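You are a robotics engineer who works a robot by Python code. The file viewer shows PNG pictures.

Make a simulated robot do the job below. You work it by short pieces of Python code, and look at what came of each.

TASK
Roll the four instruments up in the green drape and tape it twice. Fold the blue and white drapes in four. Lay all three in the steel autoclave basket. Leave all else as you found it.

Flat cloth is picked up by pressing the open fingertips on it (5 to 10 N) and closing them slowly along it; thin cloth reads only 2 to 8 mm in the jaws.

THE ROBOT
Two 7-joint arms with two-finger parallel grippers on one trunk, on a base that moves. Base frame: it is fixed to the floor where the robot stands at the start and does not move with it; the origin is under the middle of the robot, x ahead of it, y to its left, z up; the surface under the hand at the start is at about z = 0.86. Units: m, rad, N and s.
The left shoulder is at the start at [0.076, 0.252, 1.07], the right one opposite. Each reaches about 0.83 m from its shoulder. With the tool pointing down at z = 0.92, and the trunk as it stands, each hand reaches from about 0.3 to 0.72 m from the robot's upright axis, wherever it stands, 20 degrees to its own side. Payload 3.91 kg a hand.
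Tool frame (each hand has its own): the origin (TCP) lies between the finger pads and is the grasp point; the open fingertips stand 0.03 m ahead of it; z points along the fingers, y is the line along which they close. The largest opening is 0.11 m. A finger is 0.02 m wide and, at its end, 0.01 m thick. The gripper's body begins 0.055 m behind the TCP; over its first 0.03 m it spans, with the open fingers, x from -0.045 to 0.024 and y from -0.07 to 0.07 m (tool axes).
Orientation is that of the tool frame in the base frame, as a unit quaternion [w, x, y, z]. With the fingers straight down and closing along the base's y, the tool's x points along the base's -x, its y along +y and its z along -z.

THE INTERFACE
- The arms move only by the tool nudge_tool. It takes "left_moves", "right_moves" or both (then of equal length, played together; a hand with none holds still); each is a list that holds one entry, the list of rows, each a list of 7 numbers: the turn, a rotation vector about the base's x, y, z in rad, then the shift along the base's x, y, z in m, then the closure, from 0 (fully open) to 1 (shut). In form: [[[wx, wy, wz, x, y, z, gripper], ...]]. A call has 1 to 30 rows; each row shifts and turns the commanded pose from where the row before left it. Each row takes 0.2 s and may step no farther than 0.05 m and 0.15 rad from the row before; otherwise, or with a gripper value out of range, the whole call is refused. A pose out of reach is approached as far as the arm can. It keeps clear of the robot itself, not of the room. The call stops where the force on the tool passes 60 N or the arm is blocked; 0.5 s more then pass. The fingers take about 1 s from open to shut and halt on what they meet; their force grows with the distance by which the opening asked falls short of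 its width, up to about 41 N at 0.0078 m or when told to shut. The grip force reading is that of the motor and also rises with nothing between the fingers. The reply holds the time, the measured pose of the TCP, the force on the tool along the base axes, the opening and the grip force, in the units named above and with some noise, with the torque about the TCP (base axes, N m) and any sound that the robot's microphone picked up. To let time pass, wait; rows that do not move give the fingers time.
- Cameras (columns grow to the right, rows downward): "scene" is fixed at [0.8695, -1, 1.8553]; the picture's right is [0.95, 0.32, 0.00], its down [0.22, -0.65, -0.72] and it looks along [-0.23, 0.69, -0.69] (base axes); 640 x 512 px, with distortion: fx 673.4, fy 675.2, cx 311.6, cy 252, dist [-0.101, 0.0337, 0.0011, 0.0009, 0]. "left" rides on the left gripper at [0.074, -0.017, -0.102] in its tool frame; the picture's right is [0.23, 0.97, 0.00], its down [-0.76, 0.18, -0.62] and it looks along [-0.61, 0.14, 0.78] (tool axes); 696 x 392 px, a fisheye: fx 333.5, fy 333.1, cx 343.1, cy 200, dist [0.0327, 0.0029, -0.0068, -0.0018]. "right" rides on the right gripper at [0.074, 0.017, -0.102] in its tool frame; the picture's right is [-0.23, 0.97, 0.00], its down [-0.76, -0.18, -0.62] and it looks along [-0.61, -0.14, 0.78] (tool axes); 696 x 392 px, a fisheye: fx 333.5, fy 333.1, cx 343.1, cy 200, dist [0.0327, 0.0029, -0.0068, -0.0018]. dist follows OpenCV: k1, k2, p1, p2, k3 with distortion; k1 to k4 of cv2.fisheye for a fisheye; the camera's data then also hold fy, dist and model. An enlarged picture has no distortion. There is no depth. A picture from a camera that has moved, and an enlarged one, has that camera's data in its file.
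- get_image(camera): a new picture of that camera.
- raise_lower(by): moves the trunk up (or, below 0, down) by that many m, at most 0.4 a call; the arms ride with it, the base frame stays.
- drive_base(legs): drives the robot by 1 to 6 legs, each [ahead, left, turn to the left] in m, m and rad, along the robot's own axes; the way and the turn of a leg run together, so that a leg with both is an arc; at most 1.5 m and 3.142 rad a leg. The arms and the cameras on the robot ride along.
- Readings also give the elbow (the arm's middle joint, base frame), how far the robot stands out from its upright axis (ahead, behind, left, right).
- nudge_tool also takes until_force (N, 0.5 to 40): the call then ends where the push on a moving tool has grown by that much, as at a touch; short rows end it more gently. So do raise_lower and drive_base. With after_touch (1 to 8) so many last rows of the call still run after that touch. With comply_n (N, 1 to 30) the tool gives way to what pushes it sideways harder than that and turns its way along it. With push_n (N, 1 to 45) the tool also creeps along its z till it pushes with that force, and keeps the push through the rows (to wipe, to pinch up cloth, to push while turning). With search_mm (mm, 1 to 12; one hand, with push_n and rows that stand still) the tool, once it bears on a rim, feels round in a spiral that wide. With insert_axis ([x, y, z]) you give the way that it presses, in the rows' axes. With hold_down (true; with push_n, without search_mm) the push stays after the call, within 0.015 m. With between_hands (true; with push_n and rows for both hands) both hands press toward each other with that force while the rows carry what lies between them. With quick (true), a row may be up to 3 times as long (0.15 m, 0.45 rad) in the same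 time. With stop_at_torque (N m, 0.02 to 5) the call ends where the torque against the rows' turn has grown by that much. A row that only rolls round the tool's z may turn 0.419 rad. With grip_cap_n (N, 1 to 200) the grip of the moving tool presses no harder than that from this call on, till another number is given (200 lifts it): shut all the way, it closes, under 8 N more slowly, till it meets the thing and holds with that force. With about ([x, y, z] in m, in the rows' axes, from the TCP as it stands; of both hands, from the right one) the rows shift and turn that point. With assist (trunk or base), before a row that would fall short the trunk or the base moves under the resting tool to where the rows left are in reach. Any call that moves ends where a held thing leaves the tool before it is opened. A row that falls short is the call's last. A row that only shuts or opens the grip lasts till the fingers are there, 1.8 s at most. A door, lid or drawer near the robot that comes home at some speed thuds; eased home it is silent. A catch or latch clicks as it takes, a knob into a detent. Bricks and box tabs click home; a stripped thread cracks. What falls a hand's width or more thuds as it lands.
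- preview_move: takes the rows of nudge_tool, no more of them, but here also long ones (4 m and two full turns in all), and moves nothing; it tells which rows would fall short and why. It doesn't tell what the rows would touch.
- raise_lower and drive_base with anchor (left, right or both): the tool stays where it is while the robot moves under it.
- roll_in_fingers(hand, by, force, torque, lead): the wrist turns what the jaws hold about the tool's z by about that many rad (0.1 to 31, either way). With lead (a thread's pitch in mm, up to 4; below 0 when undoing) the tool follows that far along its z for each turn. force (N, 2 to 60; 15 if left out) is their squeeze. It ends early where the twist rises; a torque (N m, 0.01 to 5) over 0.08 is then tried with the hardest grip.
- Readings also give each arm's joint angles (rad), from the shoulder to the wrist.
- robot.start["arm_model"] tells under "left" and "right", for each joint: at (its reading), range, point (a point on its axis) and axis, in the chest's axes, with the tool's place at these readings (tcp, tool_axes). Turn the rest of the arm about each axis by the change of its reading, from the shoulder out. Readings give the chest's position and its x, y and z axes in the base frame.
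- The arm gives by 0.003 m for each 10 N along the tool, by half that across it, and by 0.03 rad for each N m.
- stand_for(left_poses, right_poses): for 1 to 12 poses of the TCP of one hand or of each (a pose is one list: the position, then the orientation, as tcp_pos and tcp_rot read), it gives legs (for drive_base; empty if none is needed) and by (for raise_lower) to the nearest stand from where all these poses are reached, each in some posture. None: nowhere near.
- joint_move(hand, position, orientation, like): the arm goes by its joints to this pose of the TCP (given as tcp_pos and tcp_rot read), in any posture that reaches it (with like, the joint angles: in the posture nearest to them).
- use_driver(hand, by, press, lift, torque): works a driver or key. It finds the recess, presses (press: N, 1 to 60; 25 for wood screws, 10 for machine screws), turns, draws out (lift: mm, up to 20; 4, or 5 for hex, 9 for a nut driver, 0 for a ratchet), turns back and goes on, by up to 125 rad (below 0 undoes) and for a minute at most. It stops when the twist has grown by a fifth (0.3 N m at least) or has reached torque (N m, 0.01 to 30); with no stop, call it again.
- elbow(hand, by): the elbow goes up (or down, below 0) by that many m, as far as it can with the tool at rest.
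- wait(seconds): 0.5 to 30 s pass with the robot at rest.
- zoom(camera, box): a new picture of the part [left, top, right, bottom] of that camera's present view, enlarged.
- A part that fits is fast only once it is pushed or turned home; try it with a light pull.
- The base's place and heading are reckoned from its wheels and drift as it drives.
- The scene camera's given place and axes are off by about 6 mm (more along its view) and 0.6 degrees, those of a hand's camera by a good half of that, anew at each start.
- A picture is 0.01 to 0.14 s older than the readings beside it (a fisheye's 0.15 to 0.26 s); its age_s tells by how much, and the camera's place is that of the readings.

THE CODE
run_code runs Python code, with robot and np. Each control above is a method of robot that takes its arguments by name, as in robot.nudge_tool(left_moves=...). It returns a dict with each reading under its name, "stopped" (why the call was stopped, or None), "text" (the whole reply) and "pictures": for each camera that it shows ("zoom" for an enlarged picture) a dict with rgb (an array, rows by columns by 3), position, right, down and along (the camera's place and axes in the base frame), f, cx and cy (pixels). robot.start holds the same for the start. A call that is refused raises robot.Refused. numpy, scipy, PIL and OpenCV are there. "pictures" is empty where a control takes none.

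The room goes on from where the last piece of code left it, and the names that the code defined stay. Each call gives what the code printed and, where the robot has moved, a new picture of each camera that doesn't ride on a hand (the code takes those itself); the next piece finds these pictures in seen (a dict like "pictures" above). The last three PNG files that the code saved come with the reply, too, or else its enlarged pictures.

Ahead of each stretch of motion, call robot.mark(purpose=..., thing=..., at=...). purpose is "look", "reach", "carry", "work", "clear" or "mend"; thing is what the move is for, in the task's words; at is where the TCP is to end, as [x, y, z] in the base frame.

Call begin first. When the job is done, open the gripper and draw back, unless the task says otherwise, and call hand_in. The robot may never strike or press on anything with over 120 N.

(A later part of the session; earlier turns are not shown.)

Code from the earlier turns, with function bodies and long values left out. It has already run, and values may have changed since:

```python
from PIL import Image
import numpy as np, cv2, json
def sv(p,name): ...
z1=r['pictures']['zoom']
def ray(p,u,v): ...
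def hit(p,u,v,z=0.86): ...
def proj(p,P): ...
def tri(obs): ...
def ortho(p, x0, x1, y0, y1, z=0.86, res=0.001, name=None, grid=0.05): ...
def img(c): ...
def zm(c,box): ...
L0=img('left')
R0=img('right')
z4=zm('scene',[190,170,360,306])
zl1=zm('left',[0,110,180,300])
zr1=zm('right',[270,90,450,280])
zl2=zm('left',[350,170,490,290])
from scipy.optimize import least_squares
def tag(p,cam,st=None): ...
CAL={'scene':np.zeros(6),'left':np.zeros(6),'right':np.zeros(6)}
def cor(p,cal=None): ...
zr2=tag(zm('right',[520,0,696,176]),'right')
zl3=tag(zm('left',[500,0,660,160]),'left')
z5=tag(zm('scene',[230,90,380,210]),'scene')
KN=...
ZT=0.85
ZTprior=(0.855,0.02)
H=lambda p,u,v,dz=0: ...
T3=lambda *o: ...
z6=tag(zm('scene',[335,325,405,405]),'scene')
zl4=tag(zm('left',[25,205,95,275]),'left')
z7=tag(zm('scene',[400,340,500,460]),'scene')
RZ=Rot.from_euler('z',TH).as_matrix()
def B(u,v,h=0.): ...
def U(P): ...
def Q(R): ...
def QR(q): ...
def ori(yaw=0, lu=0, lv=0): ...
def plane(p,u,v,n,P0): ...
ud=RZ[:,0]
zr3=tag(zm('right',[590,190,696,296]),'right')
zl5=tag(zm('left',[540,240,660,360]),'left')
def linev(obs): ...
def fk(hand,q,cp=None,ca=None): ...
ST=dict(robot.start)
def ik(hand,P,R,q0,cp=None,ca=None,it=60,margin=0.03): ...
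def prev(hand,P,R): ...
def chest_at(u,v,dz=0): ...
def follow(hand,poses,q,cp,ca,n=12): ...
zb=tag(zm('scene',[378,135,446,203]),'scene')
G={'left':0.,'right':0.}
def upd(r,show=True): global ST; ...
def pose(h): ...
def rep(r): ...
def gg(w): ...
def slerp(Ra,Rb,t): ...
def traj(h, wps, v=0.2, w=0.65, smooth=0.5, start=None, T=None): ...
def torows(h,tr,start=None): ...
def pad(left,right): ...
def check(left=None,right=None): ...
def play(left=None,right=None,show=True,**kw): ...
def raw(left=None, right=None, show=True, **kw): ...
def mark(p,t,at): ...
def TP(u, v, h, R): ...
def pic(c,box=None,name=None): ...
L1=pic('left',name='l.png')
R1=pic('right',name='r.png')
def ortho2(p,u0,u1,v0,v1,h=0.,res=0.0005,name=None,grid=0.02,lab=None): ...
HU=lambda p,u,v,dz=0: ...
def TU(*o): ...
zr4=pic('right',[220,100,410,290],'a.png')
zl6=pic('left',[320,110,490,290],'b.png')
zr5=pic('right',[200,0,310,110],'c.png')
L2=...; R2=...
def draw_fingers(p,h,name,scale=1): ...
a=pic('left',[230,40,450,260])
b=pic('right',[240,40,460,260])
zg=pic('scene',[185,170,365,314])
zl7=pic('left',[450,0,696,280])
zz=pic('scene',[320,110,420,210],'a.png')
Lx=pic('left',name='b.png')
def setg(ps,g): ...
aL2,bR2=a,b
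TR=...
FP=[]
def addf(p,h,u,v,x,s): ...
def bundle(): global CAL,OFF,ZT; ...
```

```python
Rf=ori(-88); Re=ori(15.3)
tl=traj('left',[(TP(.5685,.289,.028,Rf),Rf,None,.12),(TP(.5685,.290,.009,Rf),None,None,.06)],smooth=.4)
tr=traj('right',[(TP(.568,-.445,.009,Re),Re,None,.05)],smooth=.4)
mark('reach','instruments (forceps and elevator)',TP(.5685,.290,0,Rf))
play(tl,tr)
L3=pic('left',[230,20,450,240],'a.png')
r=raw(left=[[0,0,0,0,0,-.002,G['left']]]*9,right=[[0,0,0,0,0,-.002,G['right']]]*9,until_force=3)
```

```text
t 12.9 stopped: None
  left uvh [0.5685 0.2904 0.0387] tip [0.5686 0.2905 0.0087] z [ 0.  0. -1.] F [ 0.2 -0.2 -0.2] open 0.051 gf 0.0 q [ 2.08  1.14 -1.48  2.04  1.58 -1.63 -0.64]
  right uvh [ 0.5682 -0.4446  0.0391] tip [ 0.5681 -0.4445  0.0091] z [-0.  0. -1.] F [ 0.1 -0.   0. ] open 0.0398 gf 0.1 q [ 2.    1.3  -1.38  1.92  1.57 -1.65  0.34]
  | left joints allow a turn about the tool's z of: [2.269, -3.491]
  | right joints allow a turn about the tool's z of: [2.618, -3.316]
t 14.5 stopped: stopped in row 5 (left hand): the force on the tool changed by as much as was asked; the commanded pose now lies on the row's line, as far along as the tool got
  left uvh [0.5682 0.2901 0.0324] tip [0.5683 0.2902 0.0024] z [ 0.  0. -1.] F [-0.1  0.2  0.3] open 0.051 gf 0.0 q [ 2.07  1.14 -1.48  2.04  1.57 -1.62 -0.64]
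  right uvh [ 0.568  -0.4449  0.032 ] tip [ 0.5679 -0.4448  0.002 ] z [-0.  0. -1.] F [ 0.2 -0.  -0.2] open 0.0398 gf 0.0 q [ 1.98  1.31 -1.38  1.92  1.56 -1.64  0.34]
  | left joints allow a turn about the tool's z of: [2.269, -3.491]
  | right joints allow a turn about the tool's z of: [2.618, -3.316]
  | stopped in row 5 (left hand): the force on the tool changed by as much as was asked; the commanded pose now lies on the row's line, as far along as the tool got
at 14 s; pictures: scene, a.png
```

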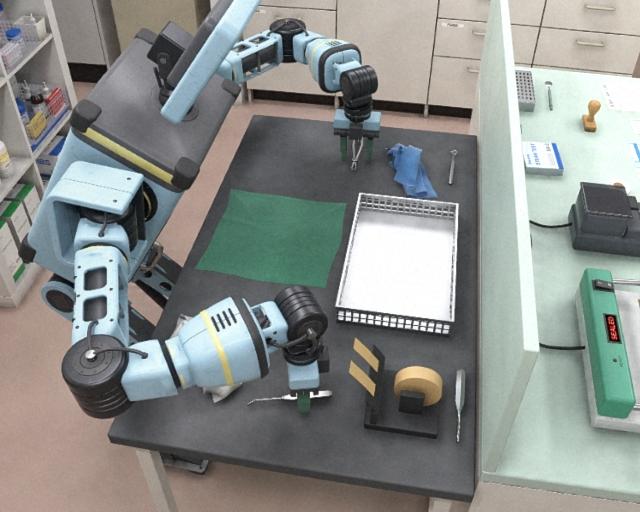

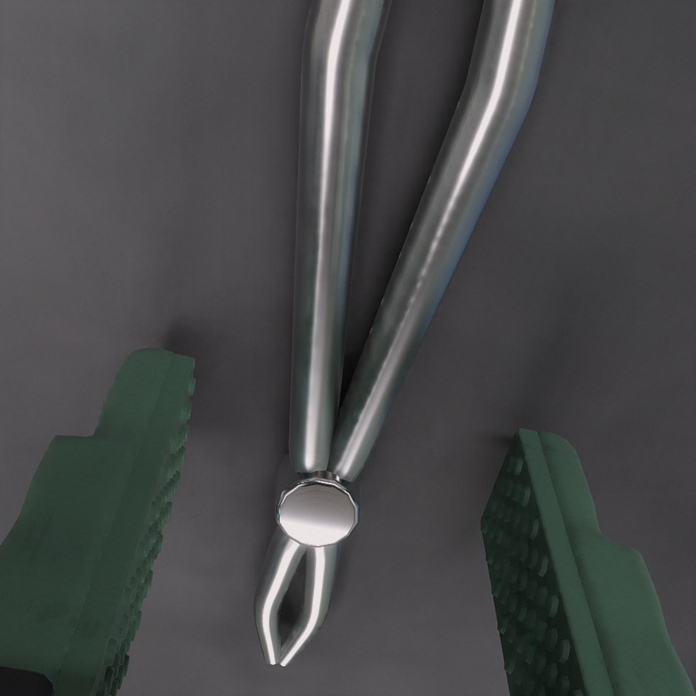

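```python
r=raw(left=[[0,0,0,0,0,.0005,1]]+[[0,0,0,0,0,0,1]]*4,right=[[0,0,0,0,0,0,1]]*5,grip_cap_n=25)
if ST['left_opening']>0.008 and ST['right_opening']>0.01:
    Rp=ori(-90)
    tl=traj('left',[(TP(.565,.285,.06,Rf),None,1,.12),(TP(.47,.10,.08,Rp),Rp,1),(TP(.46,-.035,.05,Rp),None,1),(TP(.46,-.035,.015,Rp),None,1,.08)])
    tr=traj('right',[(TP(.565,-.44,.08,Re),None,1,.12),(TP(.50,-.28,.10,ori(70)),ori(70),1,.1)])
    mark('carry','instruments (forceps and elevator)',tl[-1][0])
    play(tl,tr)
    L4=pic('left',name='a.png'); R4=pic('right',name='b.png')
```

```text
t 16.8 stopped: None
  left uvh [0.5681 0.2901 0.0329] tip [0.5682 0.2902 0.0029] z [ 0.  0. -1.] F [-0.1  0.3 -0.4] open 0.0187 gf 23.5 q [ 2.07  1.14 -1.48  2.04  1.57 -1.62 -0.64]
  right uvh [ 0.568  -0.4449  0.032 ] tip [ 0.5681 -0.4448  0.002 ] z [ 0.  0. -1.] F [ 0.1 -0.1 -0.1] open 0.0172 gf 22.2 q [ 1.98  1.31 -1.38  1.92  1.55 -1.63  0.34]
  | left joints allow a turn about the tool's z of: [2.269, -3.491]
  | right joints allow a turn about the tool's z of: [2.618, -3.316]
t 20.3 stopped: None
  left uvh [ 0.4606 -0.0356  0.0445] tip [ 0.4606 -0.0355  0.0145] z [-0.  0. -1.] F [-0.2 -0.1 -1. ] open 0.0187 gf 23.5 q [ 2.16  0.23 -1.54  2.08  1.62 -1.58  0.28]
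  right uvh [ 0.5001 -0.2796  0.1297] tip [ 0.5    -0.2796  0.0997] z [-0.  0. -1.] F [ 0.1 -0.1 -0.7] open 0.0172 gf 21.8 q [ 2.15  1.02 -1.22  2.25  1.82 -1.85  0.04]
  | left joints allow a turn about the tool's z of: [3.142, -2.967]
  | right joints allow a turn about the tool's z of: [2.967, -2.967]
at 20 s; pictures: scene, a.png, b.png
```

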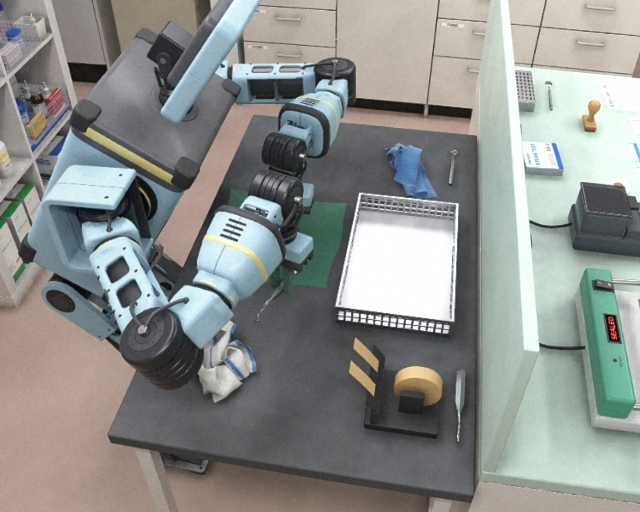

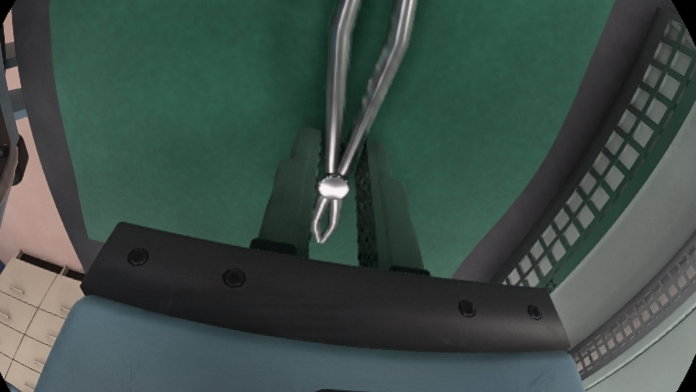

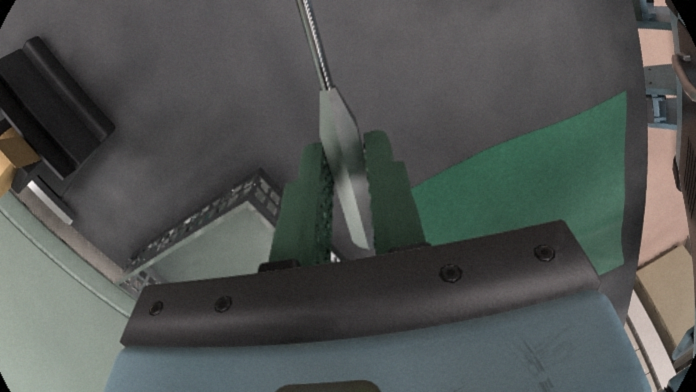

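```python
for nm,uv,h in [('piv',(333,186),.027),('tip',(321,241),.02),('k1',(342,26),.02),('k2',(404,32),.02)]: print(nm,HU(L4,*uv,h))
P,R=pose('right')
for uv in [(327,89),(300,2)]: print(R.T@(H(R4,*uv,.0997+.007)-P))
```

```text
piv [ 0.4601 -0.0451  0.027 ]
tip [ 0.4623 -0.087   0.02  ]
k1 [0.4489 0.0203 0.02  ]
k2 [0.4711 0.0238 0.02  ]
[ 0.0355 -0.0009  0.023 ]
[ 0.0706 -0.0017  0.023 ]
at 20 s; pictures: none, as the robot has not moved
```

```python
Rp=ori(-91)
tl=traj('left',[(TP(.46,-.047,.0035,Rp),Rp,1,.04)],smooth=.3)
mark('carry','instrument (forceps)',tl[-1][0])
tl+= [(tl[-1][0],Rp,gg(.032))]*3
play(tl)
Rm=ori(-92,4); Rq=ori(90)
tl=traj('left',[(TP(.46,-.045,.07,Rp),None,None,.15),(TP(.56,.12,.12,Rp),None,None),(TP(.79,.275,.11,Rm),Rm,gg(.028)),(TP(.810,.28,.06,Rm),None,None,.12),(TP(.811,.28,.025,Rm),None,None,.08)])
tr=traj('right',[(TP(.465,-.02,.08,Rq),Rq,1,.16),(TP(.46,-.003,.03,Rq),None,1,.08)])
tr=[(*pose('right'),1.)]*4+tr
c=check(tl,tr); print(c)
if 'every row' in c:
    mark('reach','instruments (mirror; elevator onto the drape)',tl[-1][0])
    play(tl,tr)
    L5=pic('left',name='a.png'); R5=pic('right',name='b.png')
```

```text
t 22.0 stopped: None
  left uvh [ 0.4594 -0.0462  0.0338] tip [ 0.4594 -0.0461  0.0038] z [ 0.  0. -1.] F [ 0.1  0.1 -0.3] open 0.0317 gf 0.1 q [ 2.15  0.2  -1.56  2.05  1.6  -1.57  0.28]
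  right uvh [ 0.5    -0.2798  0.1296] tip [ 0.5    -0.2798  0.0996] z [-0.  0. -1.] F [ 0.2 -0.2 -0.6] open 0.0172 gf 22.3 q [ 2.14  1.02 -1.22  2.25  1.82 -1.85  0.04]
  | left joints allow a turn about the tool's z of: [3.142, -2.793]
every row is in reach
t 26.7 stopped: None
  left uvh [0.8091 0.2798 0.0542] tip [0.8112 0.2797 0.0243] z [ 0.07 -0.01 -1.  ] F [ 0.2  0.3 -0.2] open 0.0286 gf 0.1 q [ 2.13  0.48 -1.47  0.8   1.48 -1.59 -1.29]
  right uvh [ 0.4601 -0.0031  0.0604] tip [ 0.4601 -0.0033  0.0304] z [-0.   -0.01 -1.  ] F [ 0.1 -0.1 -0.4] open 0.0172 gf 22.0 q [ 2.16  0.16 -1.49  2.01  1.64 -1.64  0.29]
  | left joints allow a turn about the tool's z of: [1.571, -4.189]
  | right joints allow a turn about the tool's z of: [2.967, -3.142]
at 27 s; pictures: scene, a.png, b.png
```

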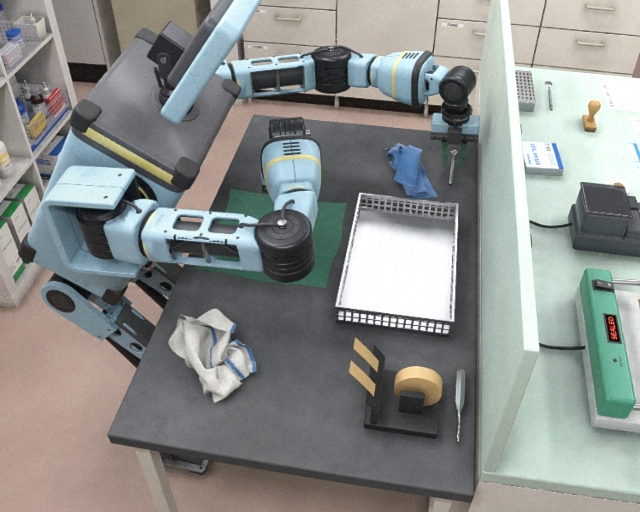

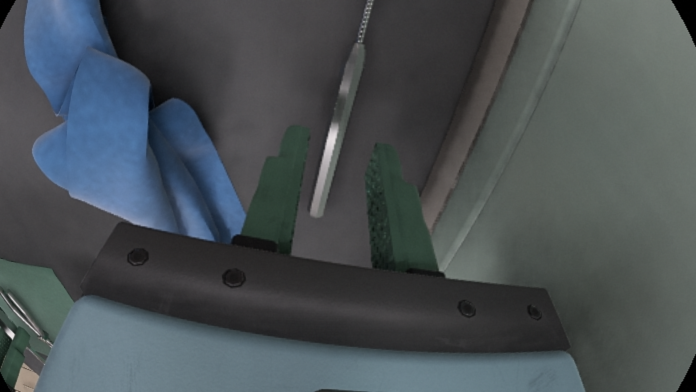

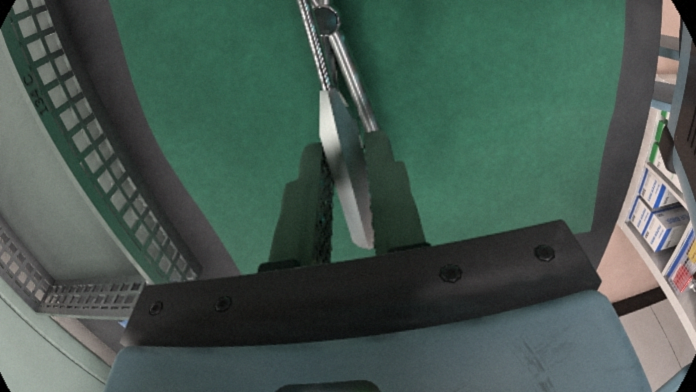

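```python
print('mirror',HU(L5,317,213,.005),HU(L5,359,46,.005))
print('piv',HU(R5,326,20,.015),'near handle',HU(R5,371,126,.009))
ortho2(R5,.38,.6,-.1,.12,h=0.01,res=0.0003,name='a.png');
```

```text
mirror [0.809  0.2252 0.005 ] [0.8126 0.3242 0.005 ]
piv [ 0.4567 -0.0626  0.015 ] near handle [ 0.4484 -0.0054  0.009 ]
at 27 s; pictures: a.png
```

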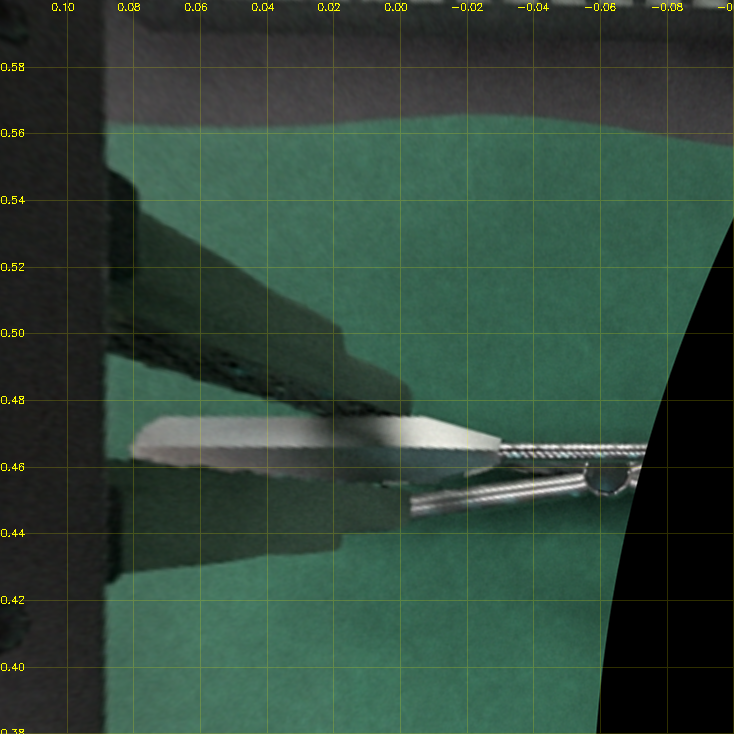

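```python
tl=traj('left',[(TP(.811,.28,.008,Rm),Rm,None,.05)],smooth=.3)
tr=traj('right',[(TP(.4575,-.006,.019,Rq),Rq,1,.04)],smooth=.3)
mark('carry','instrument (elevator)',TP(.4575,-.006,.012,Rq))
play(tl,tr,show=False)
r=raw(left=[[0,0,0,0,0,-.0012,G['left']]]*6,right=[[0,0,0,0,0,-.0014,1]]*6,until_force=2.5)
R6=pic('right',[240,0,460,240],'b.png'); L6=pic('left',[230,20,450,240],'a.png')
```

```text
t 29.4 stopped: stopped in row 5 (left hand): the force on the tool changed by as much as was asked; the commanded pose now lies on the row's line, as far along as the tool got
  left uvh [0.8088 0.2793 0.0339] tip [0.8108 0.2794 0.004 ] z [ 0.07  0.01 -1.  ] F [0.2 0.2 0.5] open 0.0286 gf 0.0 q [ 2.1   0.48 -1.47  0.81  1.47 -1.56 -1.28]
  right uvh [ 0.4573 -0.0055  0.0455] tip [ 0.4572 -0.0053  0.0155] z [-0.    0.01 -1.  ] F [-0.  -0.1  0.4] open 0.0172 gf 21.8 q [ 2.14  0.17 -1.51  2.04  1.61 -1.61  0.3 ]
  | left joints allow a turn about the tool's z of: [1.571, -4.189]
  | right joints allow a turn about the tool's z of: [2.618, -3.142]
  | stopped in row 5 (left hand): the force on the tool changed by as much as was asked; the commanded pose now lies on the row's line, as far along as the tool got
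at 29 s; pictures: scene, b.png, a.png
```

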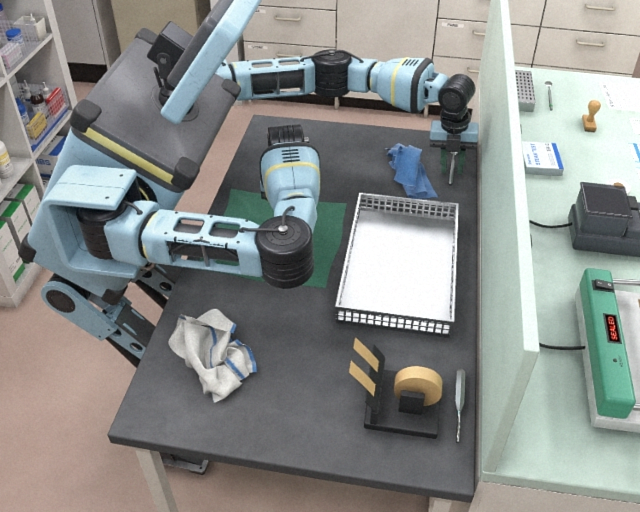

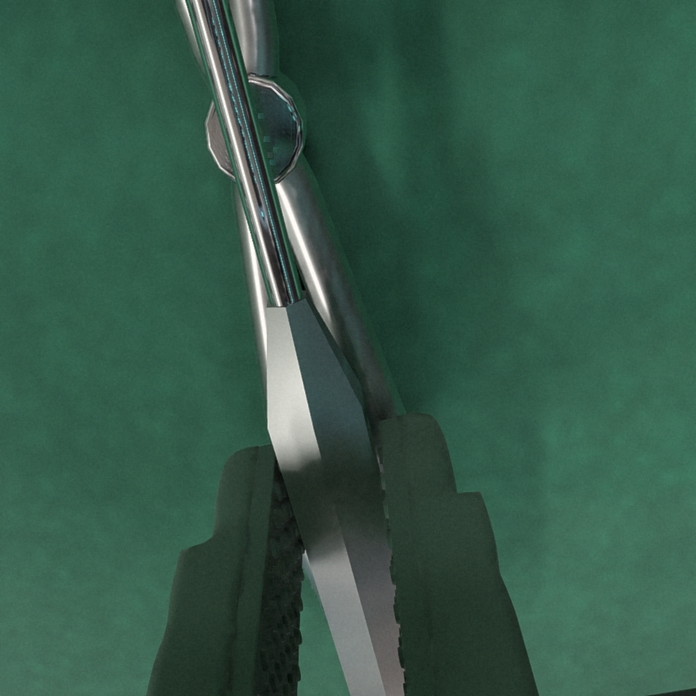

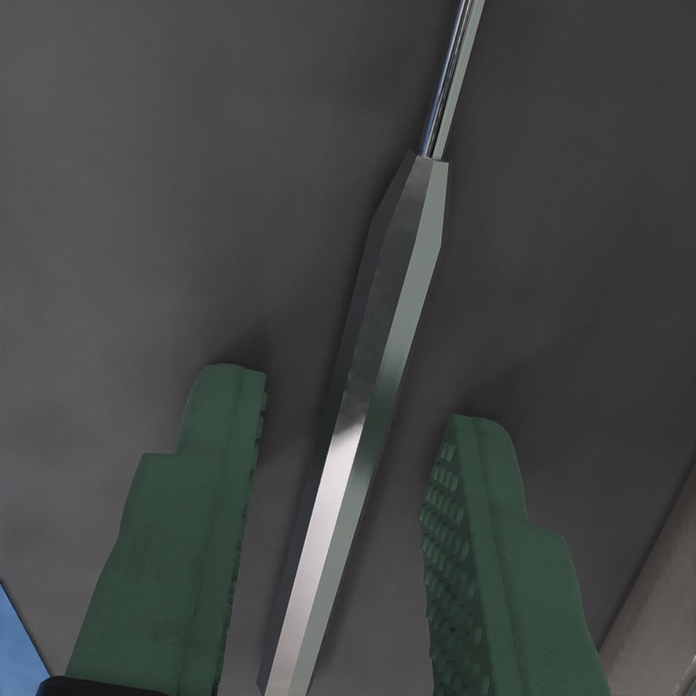

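```python
r=raw(left=[[0,0,0,0,0,0,1]]*4,right=[[0,0,0,0,0,-.0005,gg(.03)]]+[[0,0,0,0,0,0,gg(.03)]]*3)
if ST['left_opening']>0.005:
    R2o=ori(-90,15)
    def along(u,v,h,R,d): return TP(u,v,h,R)-R[:,2]*d
    tr=traj('right',[(TP(.457,-.008,.07,Rq),None,None,.15),(TP(.53,-.15,.13,ori(20)),ori(20),gg(.034)),(TP(.70,-.28,.14,ori(-60,10)),ori(-60,10),None),(along(.840,-.35,.008,R2o,.11),R2o,None),(along(.840,-.354,.008,R2o,.035),None,None,.08)])
    tl=traj('left',[(TP(.803,.28,.07,Rm),None,1,.1),(TP(.76,.26,.12,Rm),None,1,.15),(TP(.50,.08,.11,Rp),ori(-90),1,.16),(TP(.433,-.042,.06,Rp),None,1,.14),(TP(.433,-.042,.02,Rp),None,1,.06)])
    c=check(tl,tr); print(c,len(tl),len(tr))
    if 'every row' in c:
        mark('carry','instruments (mirror; reach for far elevator)',tl[-1][0])
        play(tl,tr)
        L7=pic('left',name='a.png'); R7=pic('right',name='b.png'); zs=pic('scene',[380,270,520,440],'c.png')
```

```text
t 31.1 stopped: None
  left uvh [0.8088 0.2793 0.0339] tip [0.8108 0.2794 0.004 ] z [ 0.07  0.01 -1.  ] F [ 0.1 -0.   0. ] open 0.0099 gf 22.1 q [ 2.1   0.48 -1.47  0.81  1.47 -1.56 -1.28]
  right uvh [ 0.4574 -0.0055  0.0444] tip [ 0.4573 -0.0053  0.0144] z [-0.    0.01 -1.  ] F [ 0.1 -0.  -0.1] open 0.0301 gf 0.1 q [ 2.13  0.17 -1.52  2.04  1.61 -1.61  0.3 ]
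  | left joints allow a turn about the tool's z of: [1.571, -4.189]
  | right joints allow a turn about the tool's z of: [2.618, -3.142]
every row is in reach 27 34
t 38.9 stopped: None
  left uvh [ 0.4325 -0.0417  0.0497] tip [ 0.4326 -0.0417  0.0197] z [ 0. -0. -1.] F [-0.1  0.  -0.4] open 0.0099 gf 23.0 q [ 2.16  0.19 -1.52  2.14  1.63 -1.6   0.38]
  right uvh [ 0.824  -0.3545  0.071 ] tip [ 0.8315 -0.3545  0.042 ] z [ 0.25 -0.   -0.97] F [ 0.1 -0.2 -0.1] open 0.033 gf 0.1 q [ 2.18  0.57 -1.55  0.95  1.49 -1.41  1.94]
  | left joints allow a turn about the tool's z of: [3.316, -2.618]
  | right joints allow a turn about the tool's z of: [1.047, -4.887]
at 39 s; pictures: scene, a.png, b.png, c.png
```

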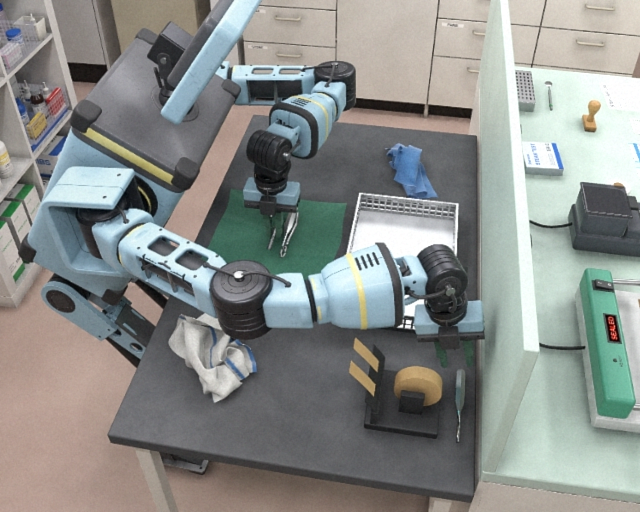

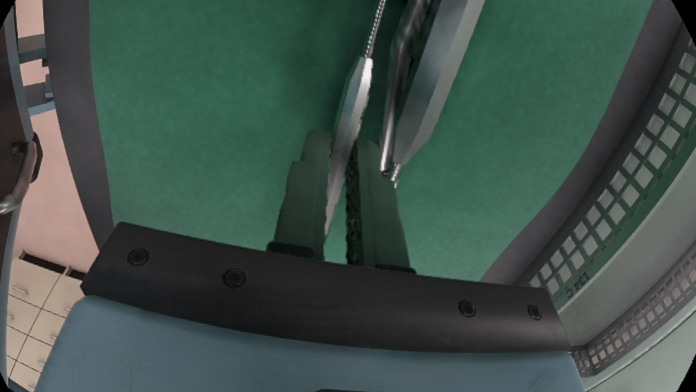

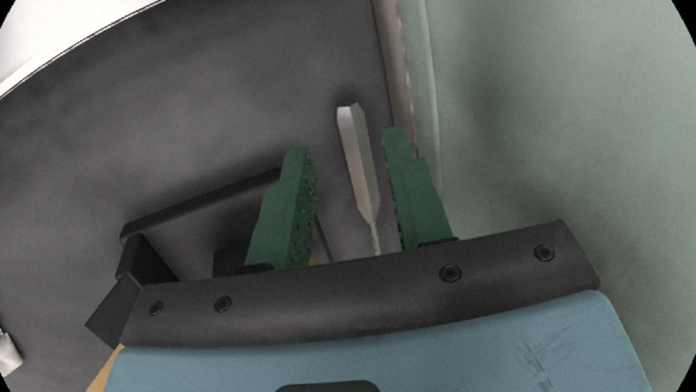

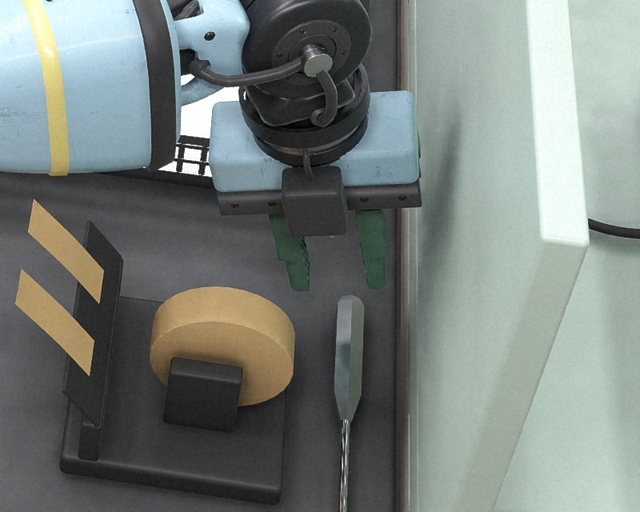

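```python
print('e2',HU(R7,349,106,.012),HU(R7,372,222,.008),'disp corner',HU(R7,280,170,0.005))
print('wall',[U(plane(R7,u,v,ud,B(.875,0))) for u,v in[(424,60),(434,130),(405,60)]])
print('table edge',HU(R7,383,60))
zp=pic('scene',[245,195,335,267],'a.png'); ortho2(L7,.38,.6,-.12,.1,h=0.01,res=0.0003,name='b.png');
ortho2(zp,.38,.6,-.14,.08,h=0.01,res=0.0003,name='c.png');
```

```text
e2 [ 0.8432 -0.343   0.012 ] [ 0.841  -0.4291  0.008 ] disp corner [ 0.7968 -0.3699  0.005 ]
wall [array([ 0.875 , -0.3197,  0.0418]), array([ 0.875 , -0.354 ,  0.0438]), array([ 0.875 , -0.3245,  0.0195])]
table edge [ 0.87   -0.3274  0.    ]
at 39 s; pictures: a.png, b.png, c.png
```

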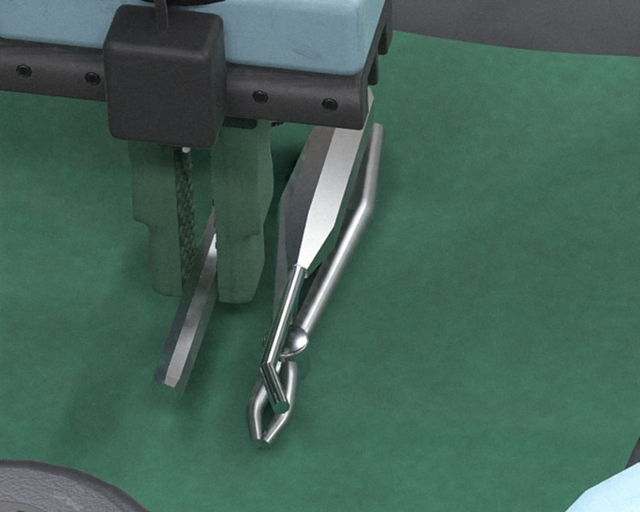

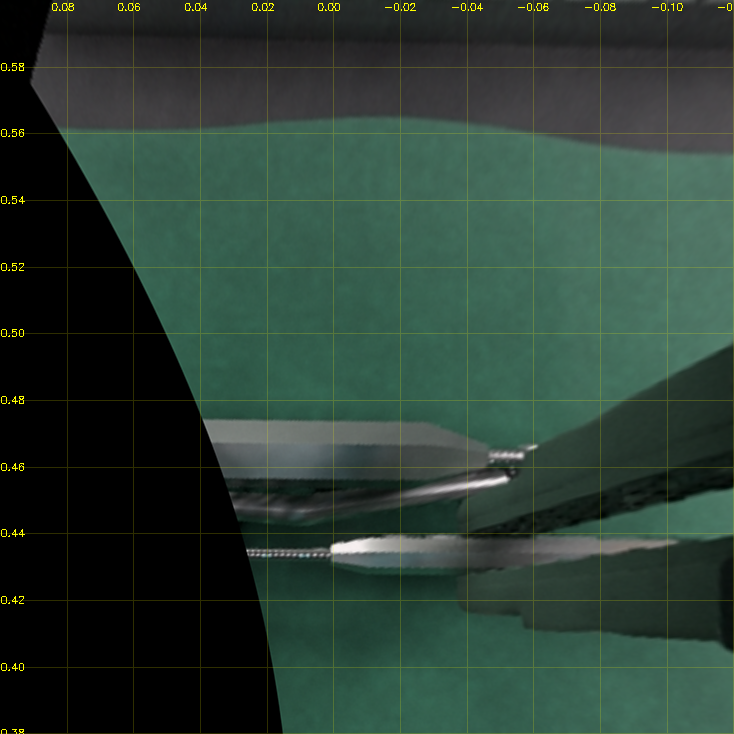

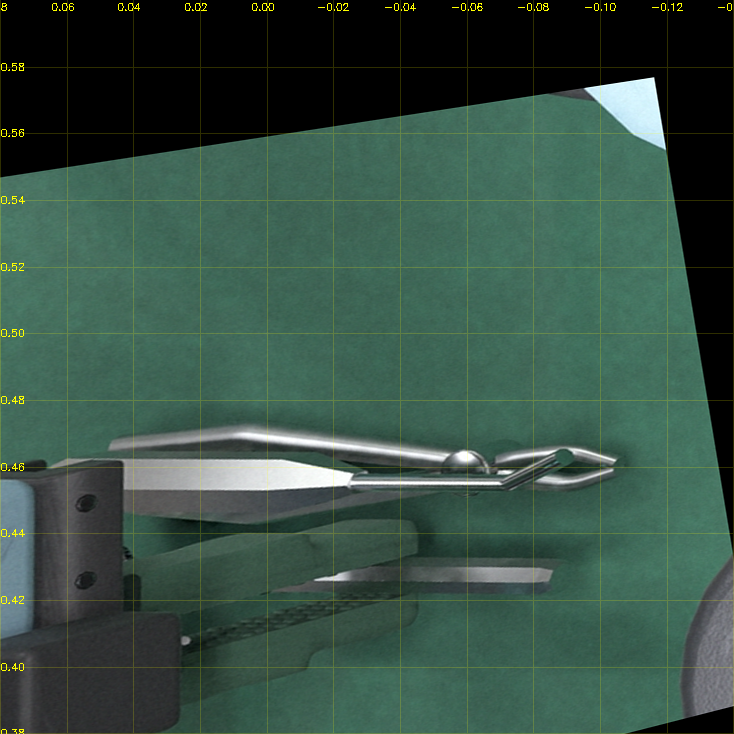

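```python
Rp=ori(-90)
tl=traj('left',[(TP(.431,-.043,.0045,Rp),Rp,1,.03)],smooth=.3); tl+=[(tl[-1][0],Rp,gg(.019))]*3
tr=traj('right',[(along(.8415,-.3555,.009,R2o,.004),R2o,None,.04)],smooth=.3)
mark('reach','instruments (set mirror down; far elevator)',tr[-1][0])
play(tl,tr)
r=raw(right=[[0,0,0,0,0,-.0012,G['right']]]*7,until_force=2.5)
R8=pic('right',name='b.png'); zs=pic('scene',[400,300,500,440],'c.png')
```

```text
t 40.6 stopped: None
  left uvh [ 0.4313 -0.043   0.0343] tip [ 0.4313 -0.0431  0.0043] z [ 0. -0. -1.] F [ 0.6  0.3 -0.1] open 0.0189 gf 0.0 q [ 2.14  0.18 -1.55  2.14  1.59 -1.59  0.38]
  right uvh [ 0.833  -0.3545  0.0422] tip [ 0.8407 -0.3545  0.0133] z [ 0.26 -0.   -0.97] F [ 0.2 -0.2  0. ] open 0.033 gf 0.1 q [ 2.13  0.55 -1.54  0.9   1.47 -1.35  1.93]
  | left joints allow a turn about the tool's z of: [3.316, -2.618]
  | right joints allow a turn about the tool's z of: [1.047, -4.887]
t 42.3 stopped: None
  left uvh [ 0.4313 -0.043   0.0343] tip [ 0.4314 -0.0431  0.0043] z [ 0. -0. -1.] F [ 0.5  0.1 -0.2] open 0.0189 gf 0.1 q [ 2.14  0.18 -1.55  2.14  1.59 -1.59  0.38]
  right uvh [ 0.8329 -0.3551  0.0348] tip [ 0.8406 -0.3552  0.0059] z [ 0.26 -0.   -0.97] F [-0.1 -0.2  0.6] open 0.033 gf 0.3 q [ 2.12  0.55 -1.54  0.9   1.46 -1.34  1.93]
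  | right joints allow a turn about the tool's z of: [1.047, -4.887]
at 42 s; pictures: scene, b.png, c.png
```

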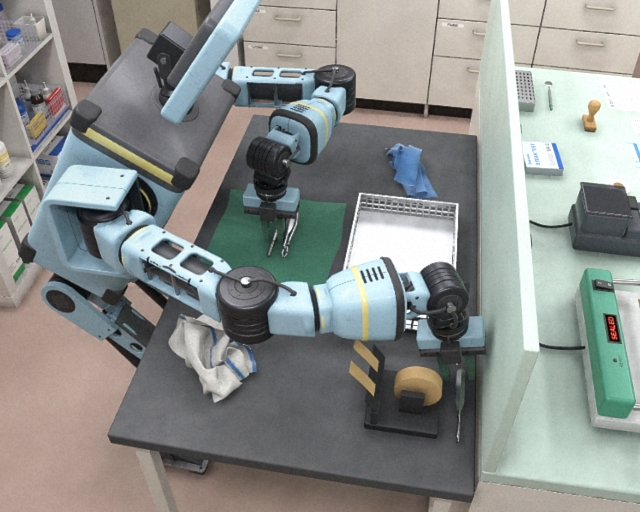

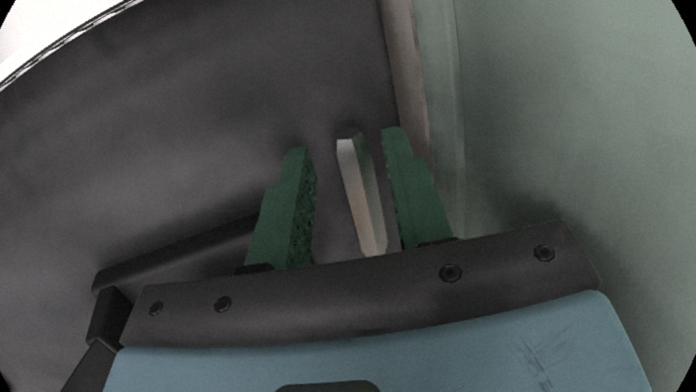

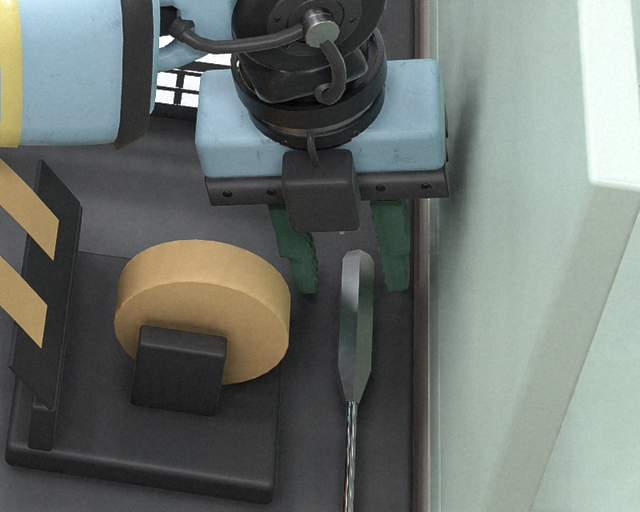

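```python
R2p=ori(-90,8)
tr=traj('right',[(TP(.838,-.3555,.0050,R2o),None,gg(.023),.02),(TP(.829,-.3555,.0028,R2p),R2p,None,.02)],smooth=.3)
tr+=[(tr[-1][0],R2p,1.)]*3
tl=traj('left',[(TP(.430,-.043,.06,Rp),None,None,.12),(TP(.45,.16,.09,Rp),None,gg(.04))])
mark('reach','instrument (far elevator)',tr[-1][0])
play(tl,tr)
R9=pic('right',name='b.png'); zp=pic('scene',[245,195,335,267]); ortho2(zp,.38,.55,-.14,.08,h=0.01,res=0.0003,name='c.png');
```

```text
t 44.7 stopped: None
  left uvh [0.4497 0.1603 0.1201] tip [0.4498 0.1602 0.0901] z [ 0. -0. -1.] F [ 0.4  0.1 -0.3] open 0.04 gf 0.1 q [ 2.21  0.88 -1.3   2.41  1.87 -1.75 -0.  ]
  right uvh [ 0.8241 -0.3554  0.0315] tip [ 0.8284 -0.3552  0.0018] z [ 0.14  0.01 -0.99] F [-0.1  0.1  0.1] open 0.0172 gf 21.8 q [ 2.12  0.48 -1.53  0.76  1.51 -1.45  1.84]
  | left joints allow a turn about the tool's z of: [2.967, -3.142]
  | right joints allow a turn about the tool's z of: [1.047, -4.712]
at 45 s; pictures: scene, b.png, c.png
```

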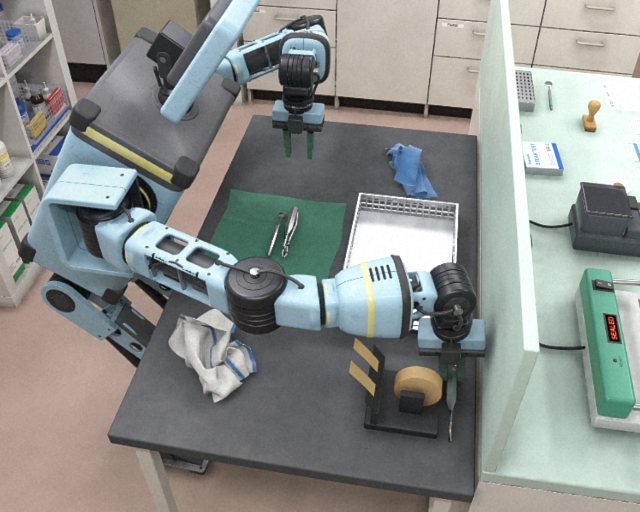

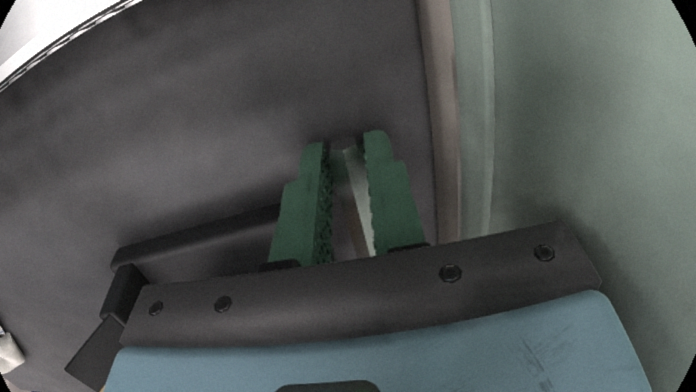

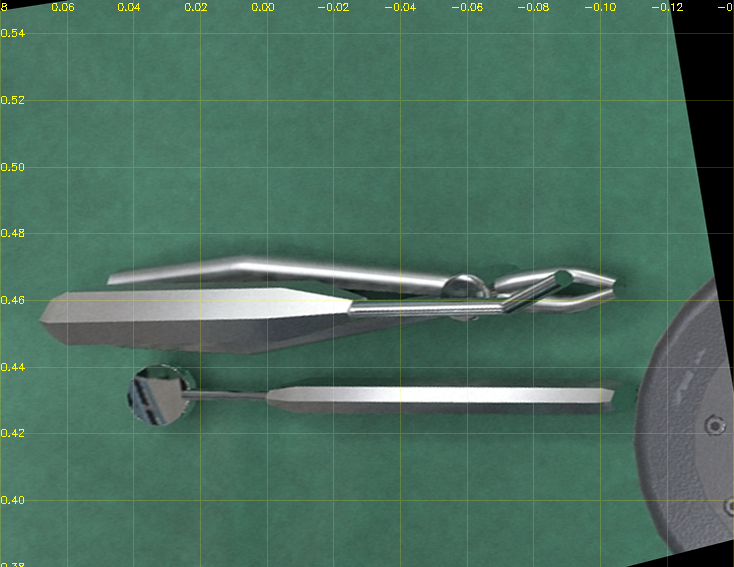

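```python
Rq=ori(94)
tr=traj('right',[(TP(.829,-.35,.06,R2p),None,1,.08),(TP(.826,-.32,.15,R2p),None,1,.14),(TP(.68,-.26,.16,ori(-55)),ori(-55),1),(TP(.56,-.18,.14,ori(20)),ori(20),1),(TP(.492,-.095,.07,Rq),Rq,1),(TP(.491,-.089,.02,Rq),None,1,.07)])
c=check(None,tr); print(c,len(tr))
if 'every row' in c:
    mark('carry','instrument (far elevator)',tr[-1][0])
    play(None,tr)
    R10=pic('right',name='b.png'); L10=pic('left',name='a.png')
```

```text
every row is in reach 38
t 53.3 stopped: None
  left uvh [0.4499 0.1597 0.1199] tip [0.4499 0.1598 0.0899] z [ 0.  0. -1.] F [ 0.4 -0.1 -0.3] open 0.04 gf 0.1 q [ 2.22  0.88 -1.29  2.4   1.87 -1.76 -0.  ]
  right uvh [ 0.4922 -0.0894  0.0499] tip [ 0.4922 -0.0893  0.0199] z [ 0.  0. -1.] F [ 0.1 -0.3 -0.3] open 0.0172 gf 21.6 q [ 2.12  0.44 -1.48  2.13  1.61 -1.64  0.05]
  | right joints allow a turn about the tool's z of: [2.967, -2.967]
at 53 s; pictures: scene, b.png, a.png
```

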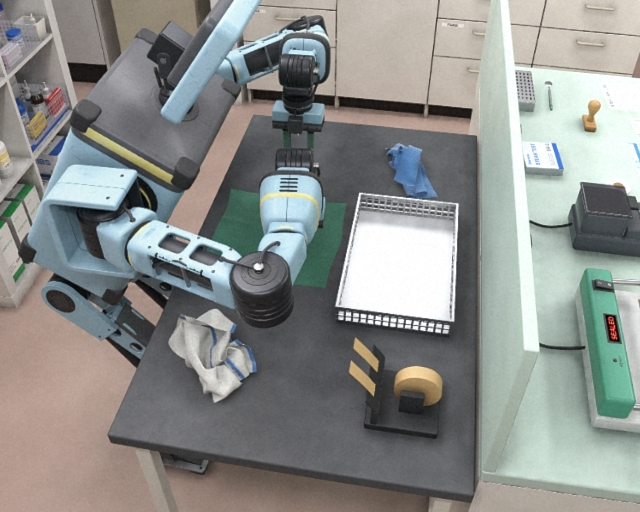

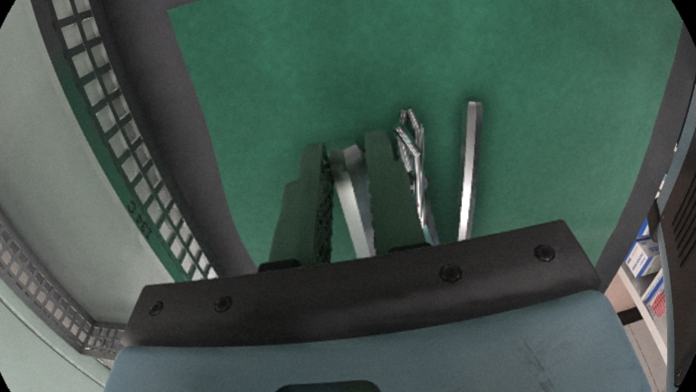

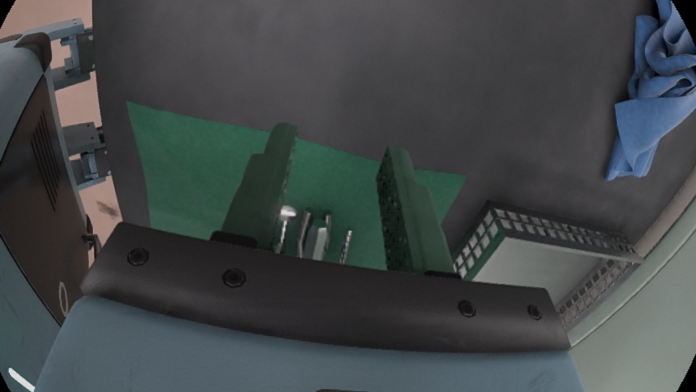

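```python
print('e2 tip',HU(L10,349,231,.027),'forceps',HU(R10,408,110,.007))
tr=traj('right',[(TP(.4925,-.089,.007,Rq),Rq,1,.04)],smooth=.3)
mark('carry','instrument (far elevator)',TP(.4925,-.089,.003,Rq))
play(None,tr,show=False)
r=raw(right=[[0,0,0,0,0,-.001,1]]*7+[[0,0,0,0,0,.0005,gg(.024)]]+[[0,0,0,0,0,0,gg(.024)]],until_force=2,after_touch=2)
Rq=ori(90)
tr=traj('right',[(TP(.4925,-.089,.04,Rq),None,None,.1),(TP(.464,-.045,.04,Rq),Rq,gg(.092))])
mark('reach','instruments (gather them)',tr[-1][0])
play(None,tr)
R11=pic('right',name='b.png'); L11=pic('left',[240,150,420,290],'a.png')
```

```text
e2 tip [0.4813 0.0545 0.027 ] forceps [ 0.4624 -0.1021  0.007 ]
t 56.7 stopped: None
  left uvh [0.4499 0.1597 0.12  ] tip [0.4499 0.1598 0.09  ] z [ 0.  0. -1.] F [ 0.3 -0.1 -0.2] open 0.04 gf 0.1 q [ 2.22  0.88 -1.29  2.4   1.87 -1.76 -0.  ]
  right uvh [ 0.4918 -0.0884  0.0338] tip [ 0.4918 -0.0883  0.0038] z [ 0.  0. -1.] F [-0.  -0.2  0. ] open 0.0242 gf 0.0 q [ 2.09  0.44 -1.51  2.13  1.57 -1.63  0.04]
  | right joints allow a turn about the tool's z of: [2.967, -2.967]
  | a touch in row 6; it went on from row 8
t 58.6 stopped: None
  left uvh [0.4499 0.1597 0.12  ] tip [0.4499 0.1598 0.09  ] z [ 0.  0. -1.] F [ 0.3 -0.1  0. ] open 0.04 gf 0.0 q [ 2.22  0.88 -1.29  2.4   1.87 -1.76 -0.  ]
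  right uvh [ 0.4637 -0.045   0.0706] tip [ 0.4637 -0.045   0.0406] z [ 0. -0. -1.] F [ 0.2 -0.2 -0.1] open 0.0917 gf 0.0 q [ 2.15  0.29 -1.45  2.11  1.66 -1.67  0.26]
  | right joints allow a turn about the tool's z of: [2.793, -3.142]
at 59 s; pictures: scene, b.png, a.png
```

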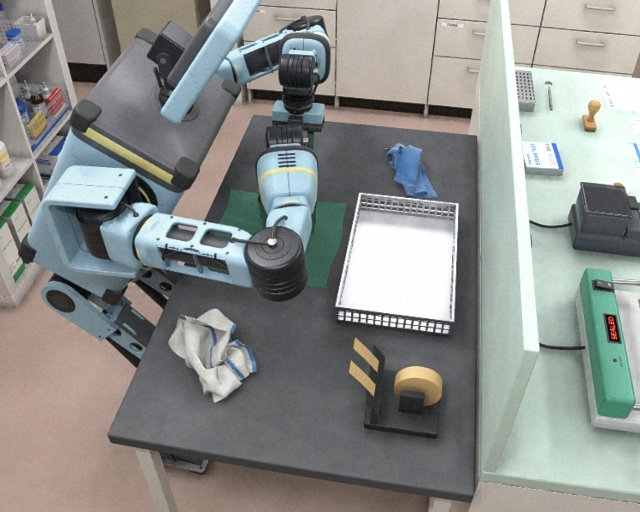

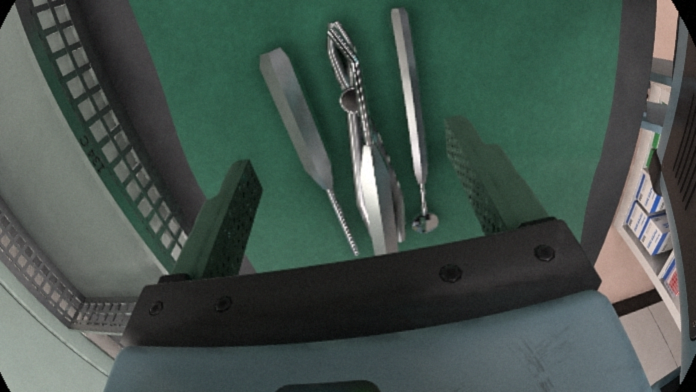

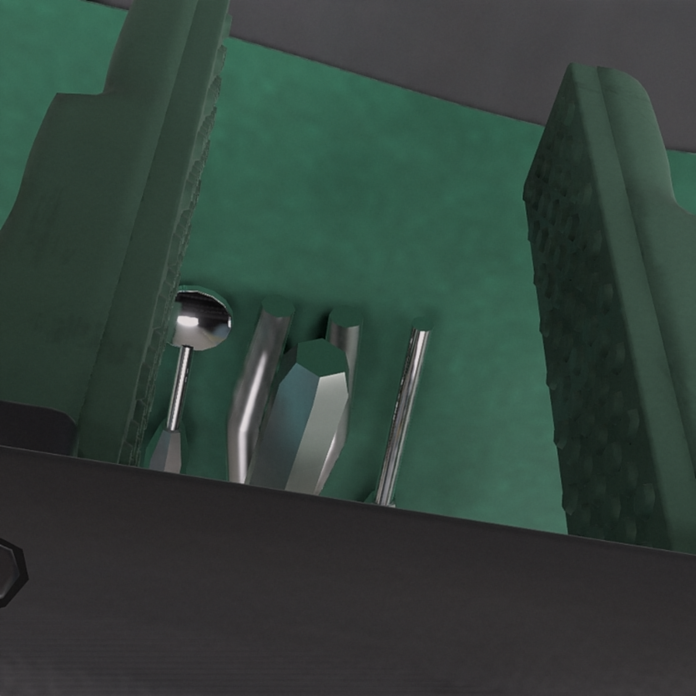

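```python
tr=traj('right',[(TP(.4635,-.056,.0055,Rq),None,None,.06)],smooth=.3)
P=tr[-1][0]
tr+=[(P,Rq,gg(w)) for w in (.084,.076,.069,.062,.056,.050,.045,.041,.041)]
mark('work','instruments (gather them)',P)
play(None,tr,grip_cap_n=6)
R12=pic('right',name='b.png'); L12=pic('left',[240,150,420,290],'a.png')
```

```text
t 72.6 stopped: None
  left uvh [0.45   0.1597 0.12  ] tip [0.45   0.1598 0.09  ] z [ 0.  0. -1.] F [ 0.1 -0.  -0.1] open 0.04 gf 0.0 q [ 2.22  0.88 -1.29  2.4   1.87 -1.76 -0.  ]
  right uvh [ 0.4645 -0.0564  0.0351] tip [ 0.4646 -0.0565  0.0051] z [ 0. -0. -1.] F [ 0.2 -0.2  0.2] open 0.0526 gf 5.0 q [ 2.11  0.33 -1.52  2.14  1.58 -1.62  0.25]
  | right joints allow a turn about the tool's z of: [2.793, -3.142]
at 74 s; pictures: scene, b.png, a.png
```

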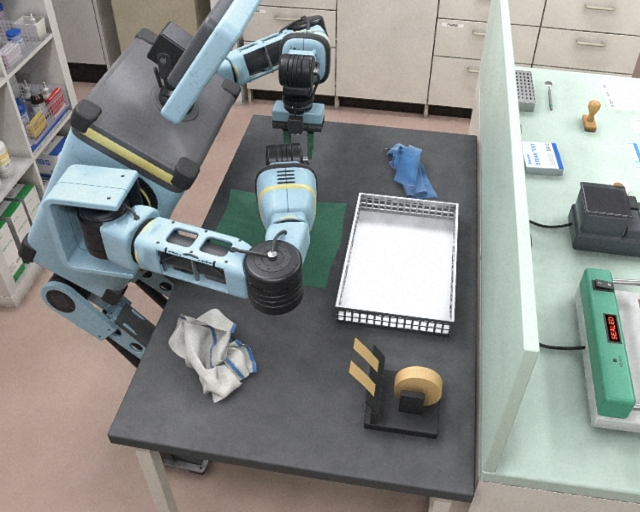

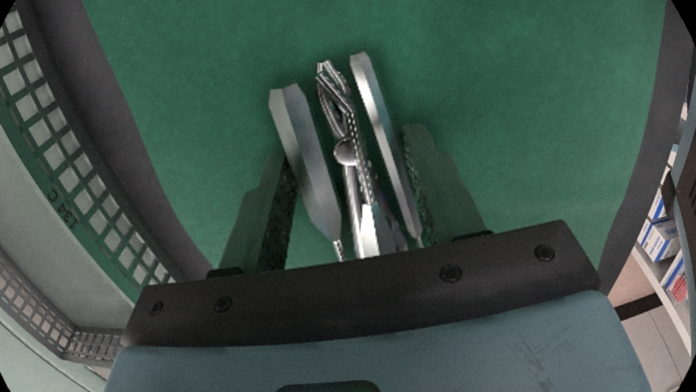

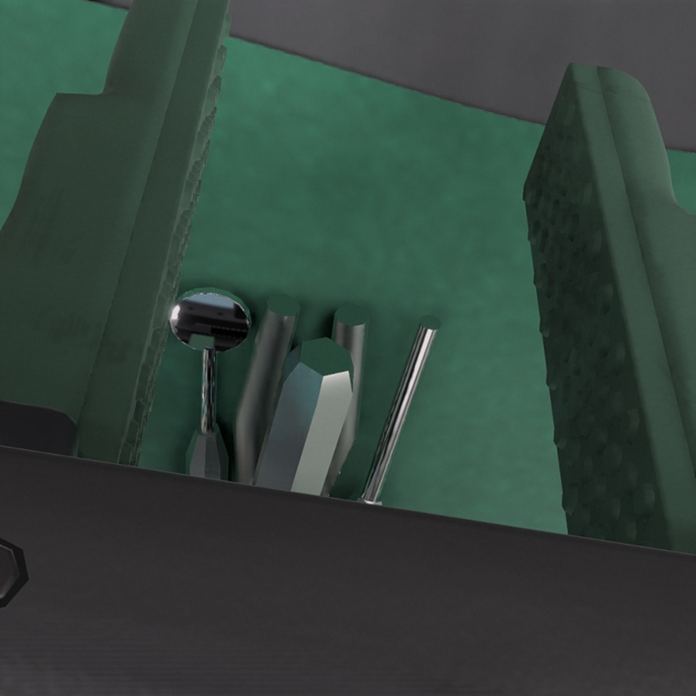

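```python
Rp=ori(-90); Rq=ori(90)
P0=pose('right')[0]
tr=[(P0+[0,0,.0005],Rq,gg(.062))]*2
tr+=traj('right',[(TP(.4645,-.058,.045,Rq),None,None,.12),(TP(.545,-.115,.045,Rq),None,gg(.027),.14),(TP(.548,-.116,.018,Rq),None,None,.08)],start=tr[-1])
tl=traj('left',[(TP(.545,.07,.05,Rp),Rp,gg(.027),.1),(TP(.552,.064,.018,Rp),None,None,.06)],T=len(tr)*.2)
c=check(tl,tr); print(c)
mark('reach','green drape',tl[-1][0])
play(tl,tr,grip_cap_n=200)
L13=pic('left'); R13=pic('right')
ortho2(L13,.40,.61,-.05,.15,h=0.001,res=0.0003,name='a.png',grid=.01); ortho2(R13,.40,.61,-.2,0,h=0.001,res=0.0003,name='b.png',grid=.01);
zs=pic('scene',[230,170,370,300],'c.png')
```

```text
every row is in reach
t 78.9 stopped: None
  left uvh [0.5522 0.0637 0.0484] tip [0.5523 0.0637 0.0184] z [ 0. -0. -1.] F [ 0.4 -0.1 -0.1] open 0.0271 gf 0.0 q [ 2.1   0.53 -1.46  1.99  1.59 -1.67 -0.11]
  right uvh [ 0.5473 -0.1159  0.0479] tip [ 0.5471 -0.1159  0.0179] z [-0.01  0.   -1.  ] F [-0.2 -0.1 -0.1] open 0.0266 gf 0.1 q [ 2.12  0.51 -1.48  1.99  1.61 -1.65 -0.09]
  | left joints allow a turn about the tool's z of: [2.793, -3.142]
  | right joints allow a turn about the tool's z of: [3.142, -2.793]
at 79 s; pictures: scene, a.png, b.png, c.png
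```

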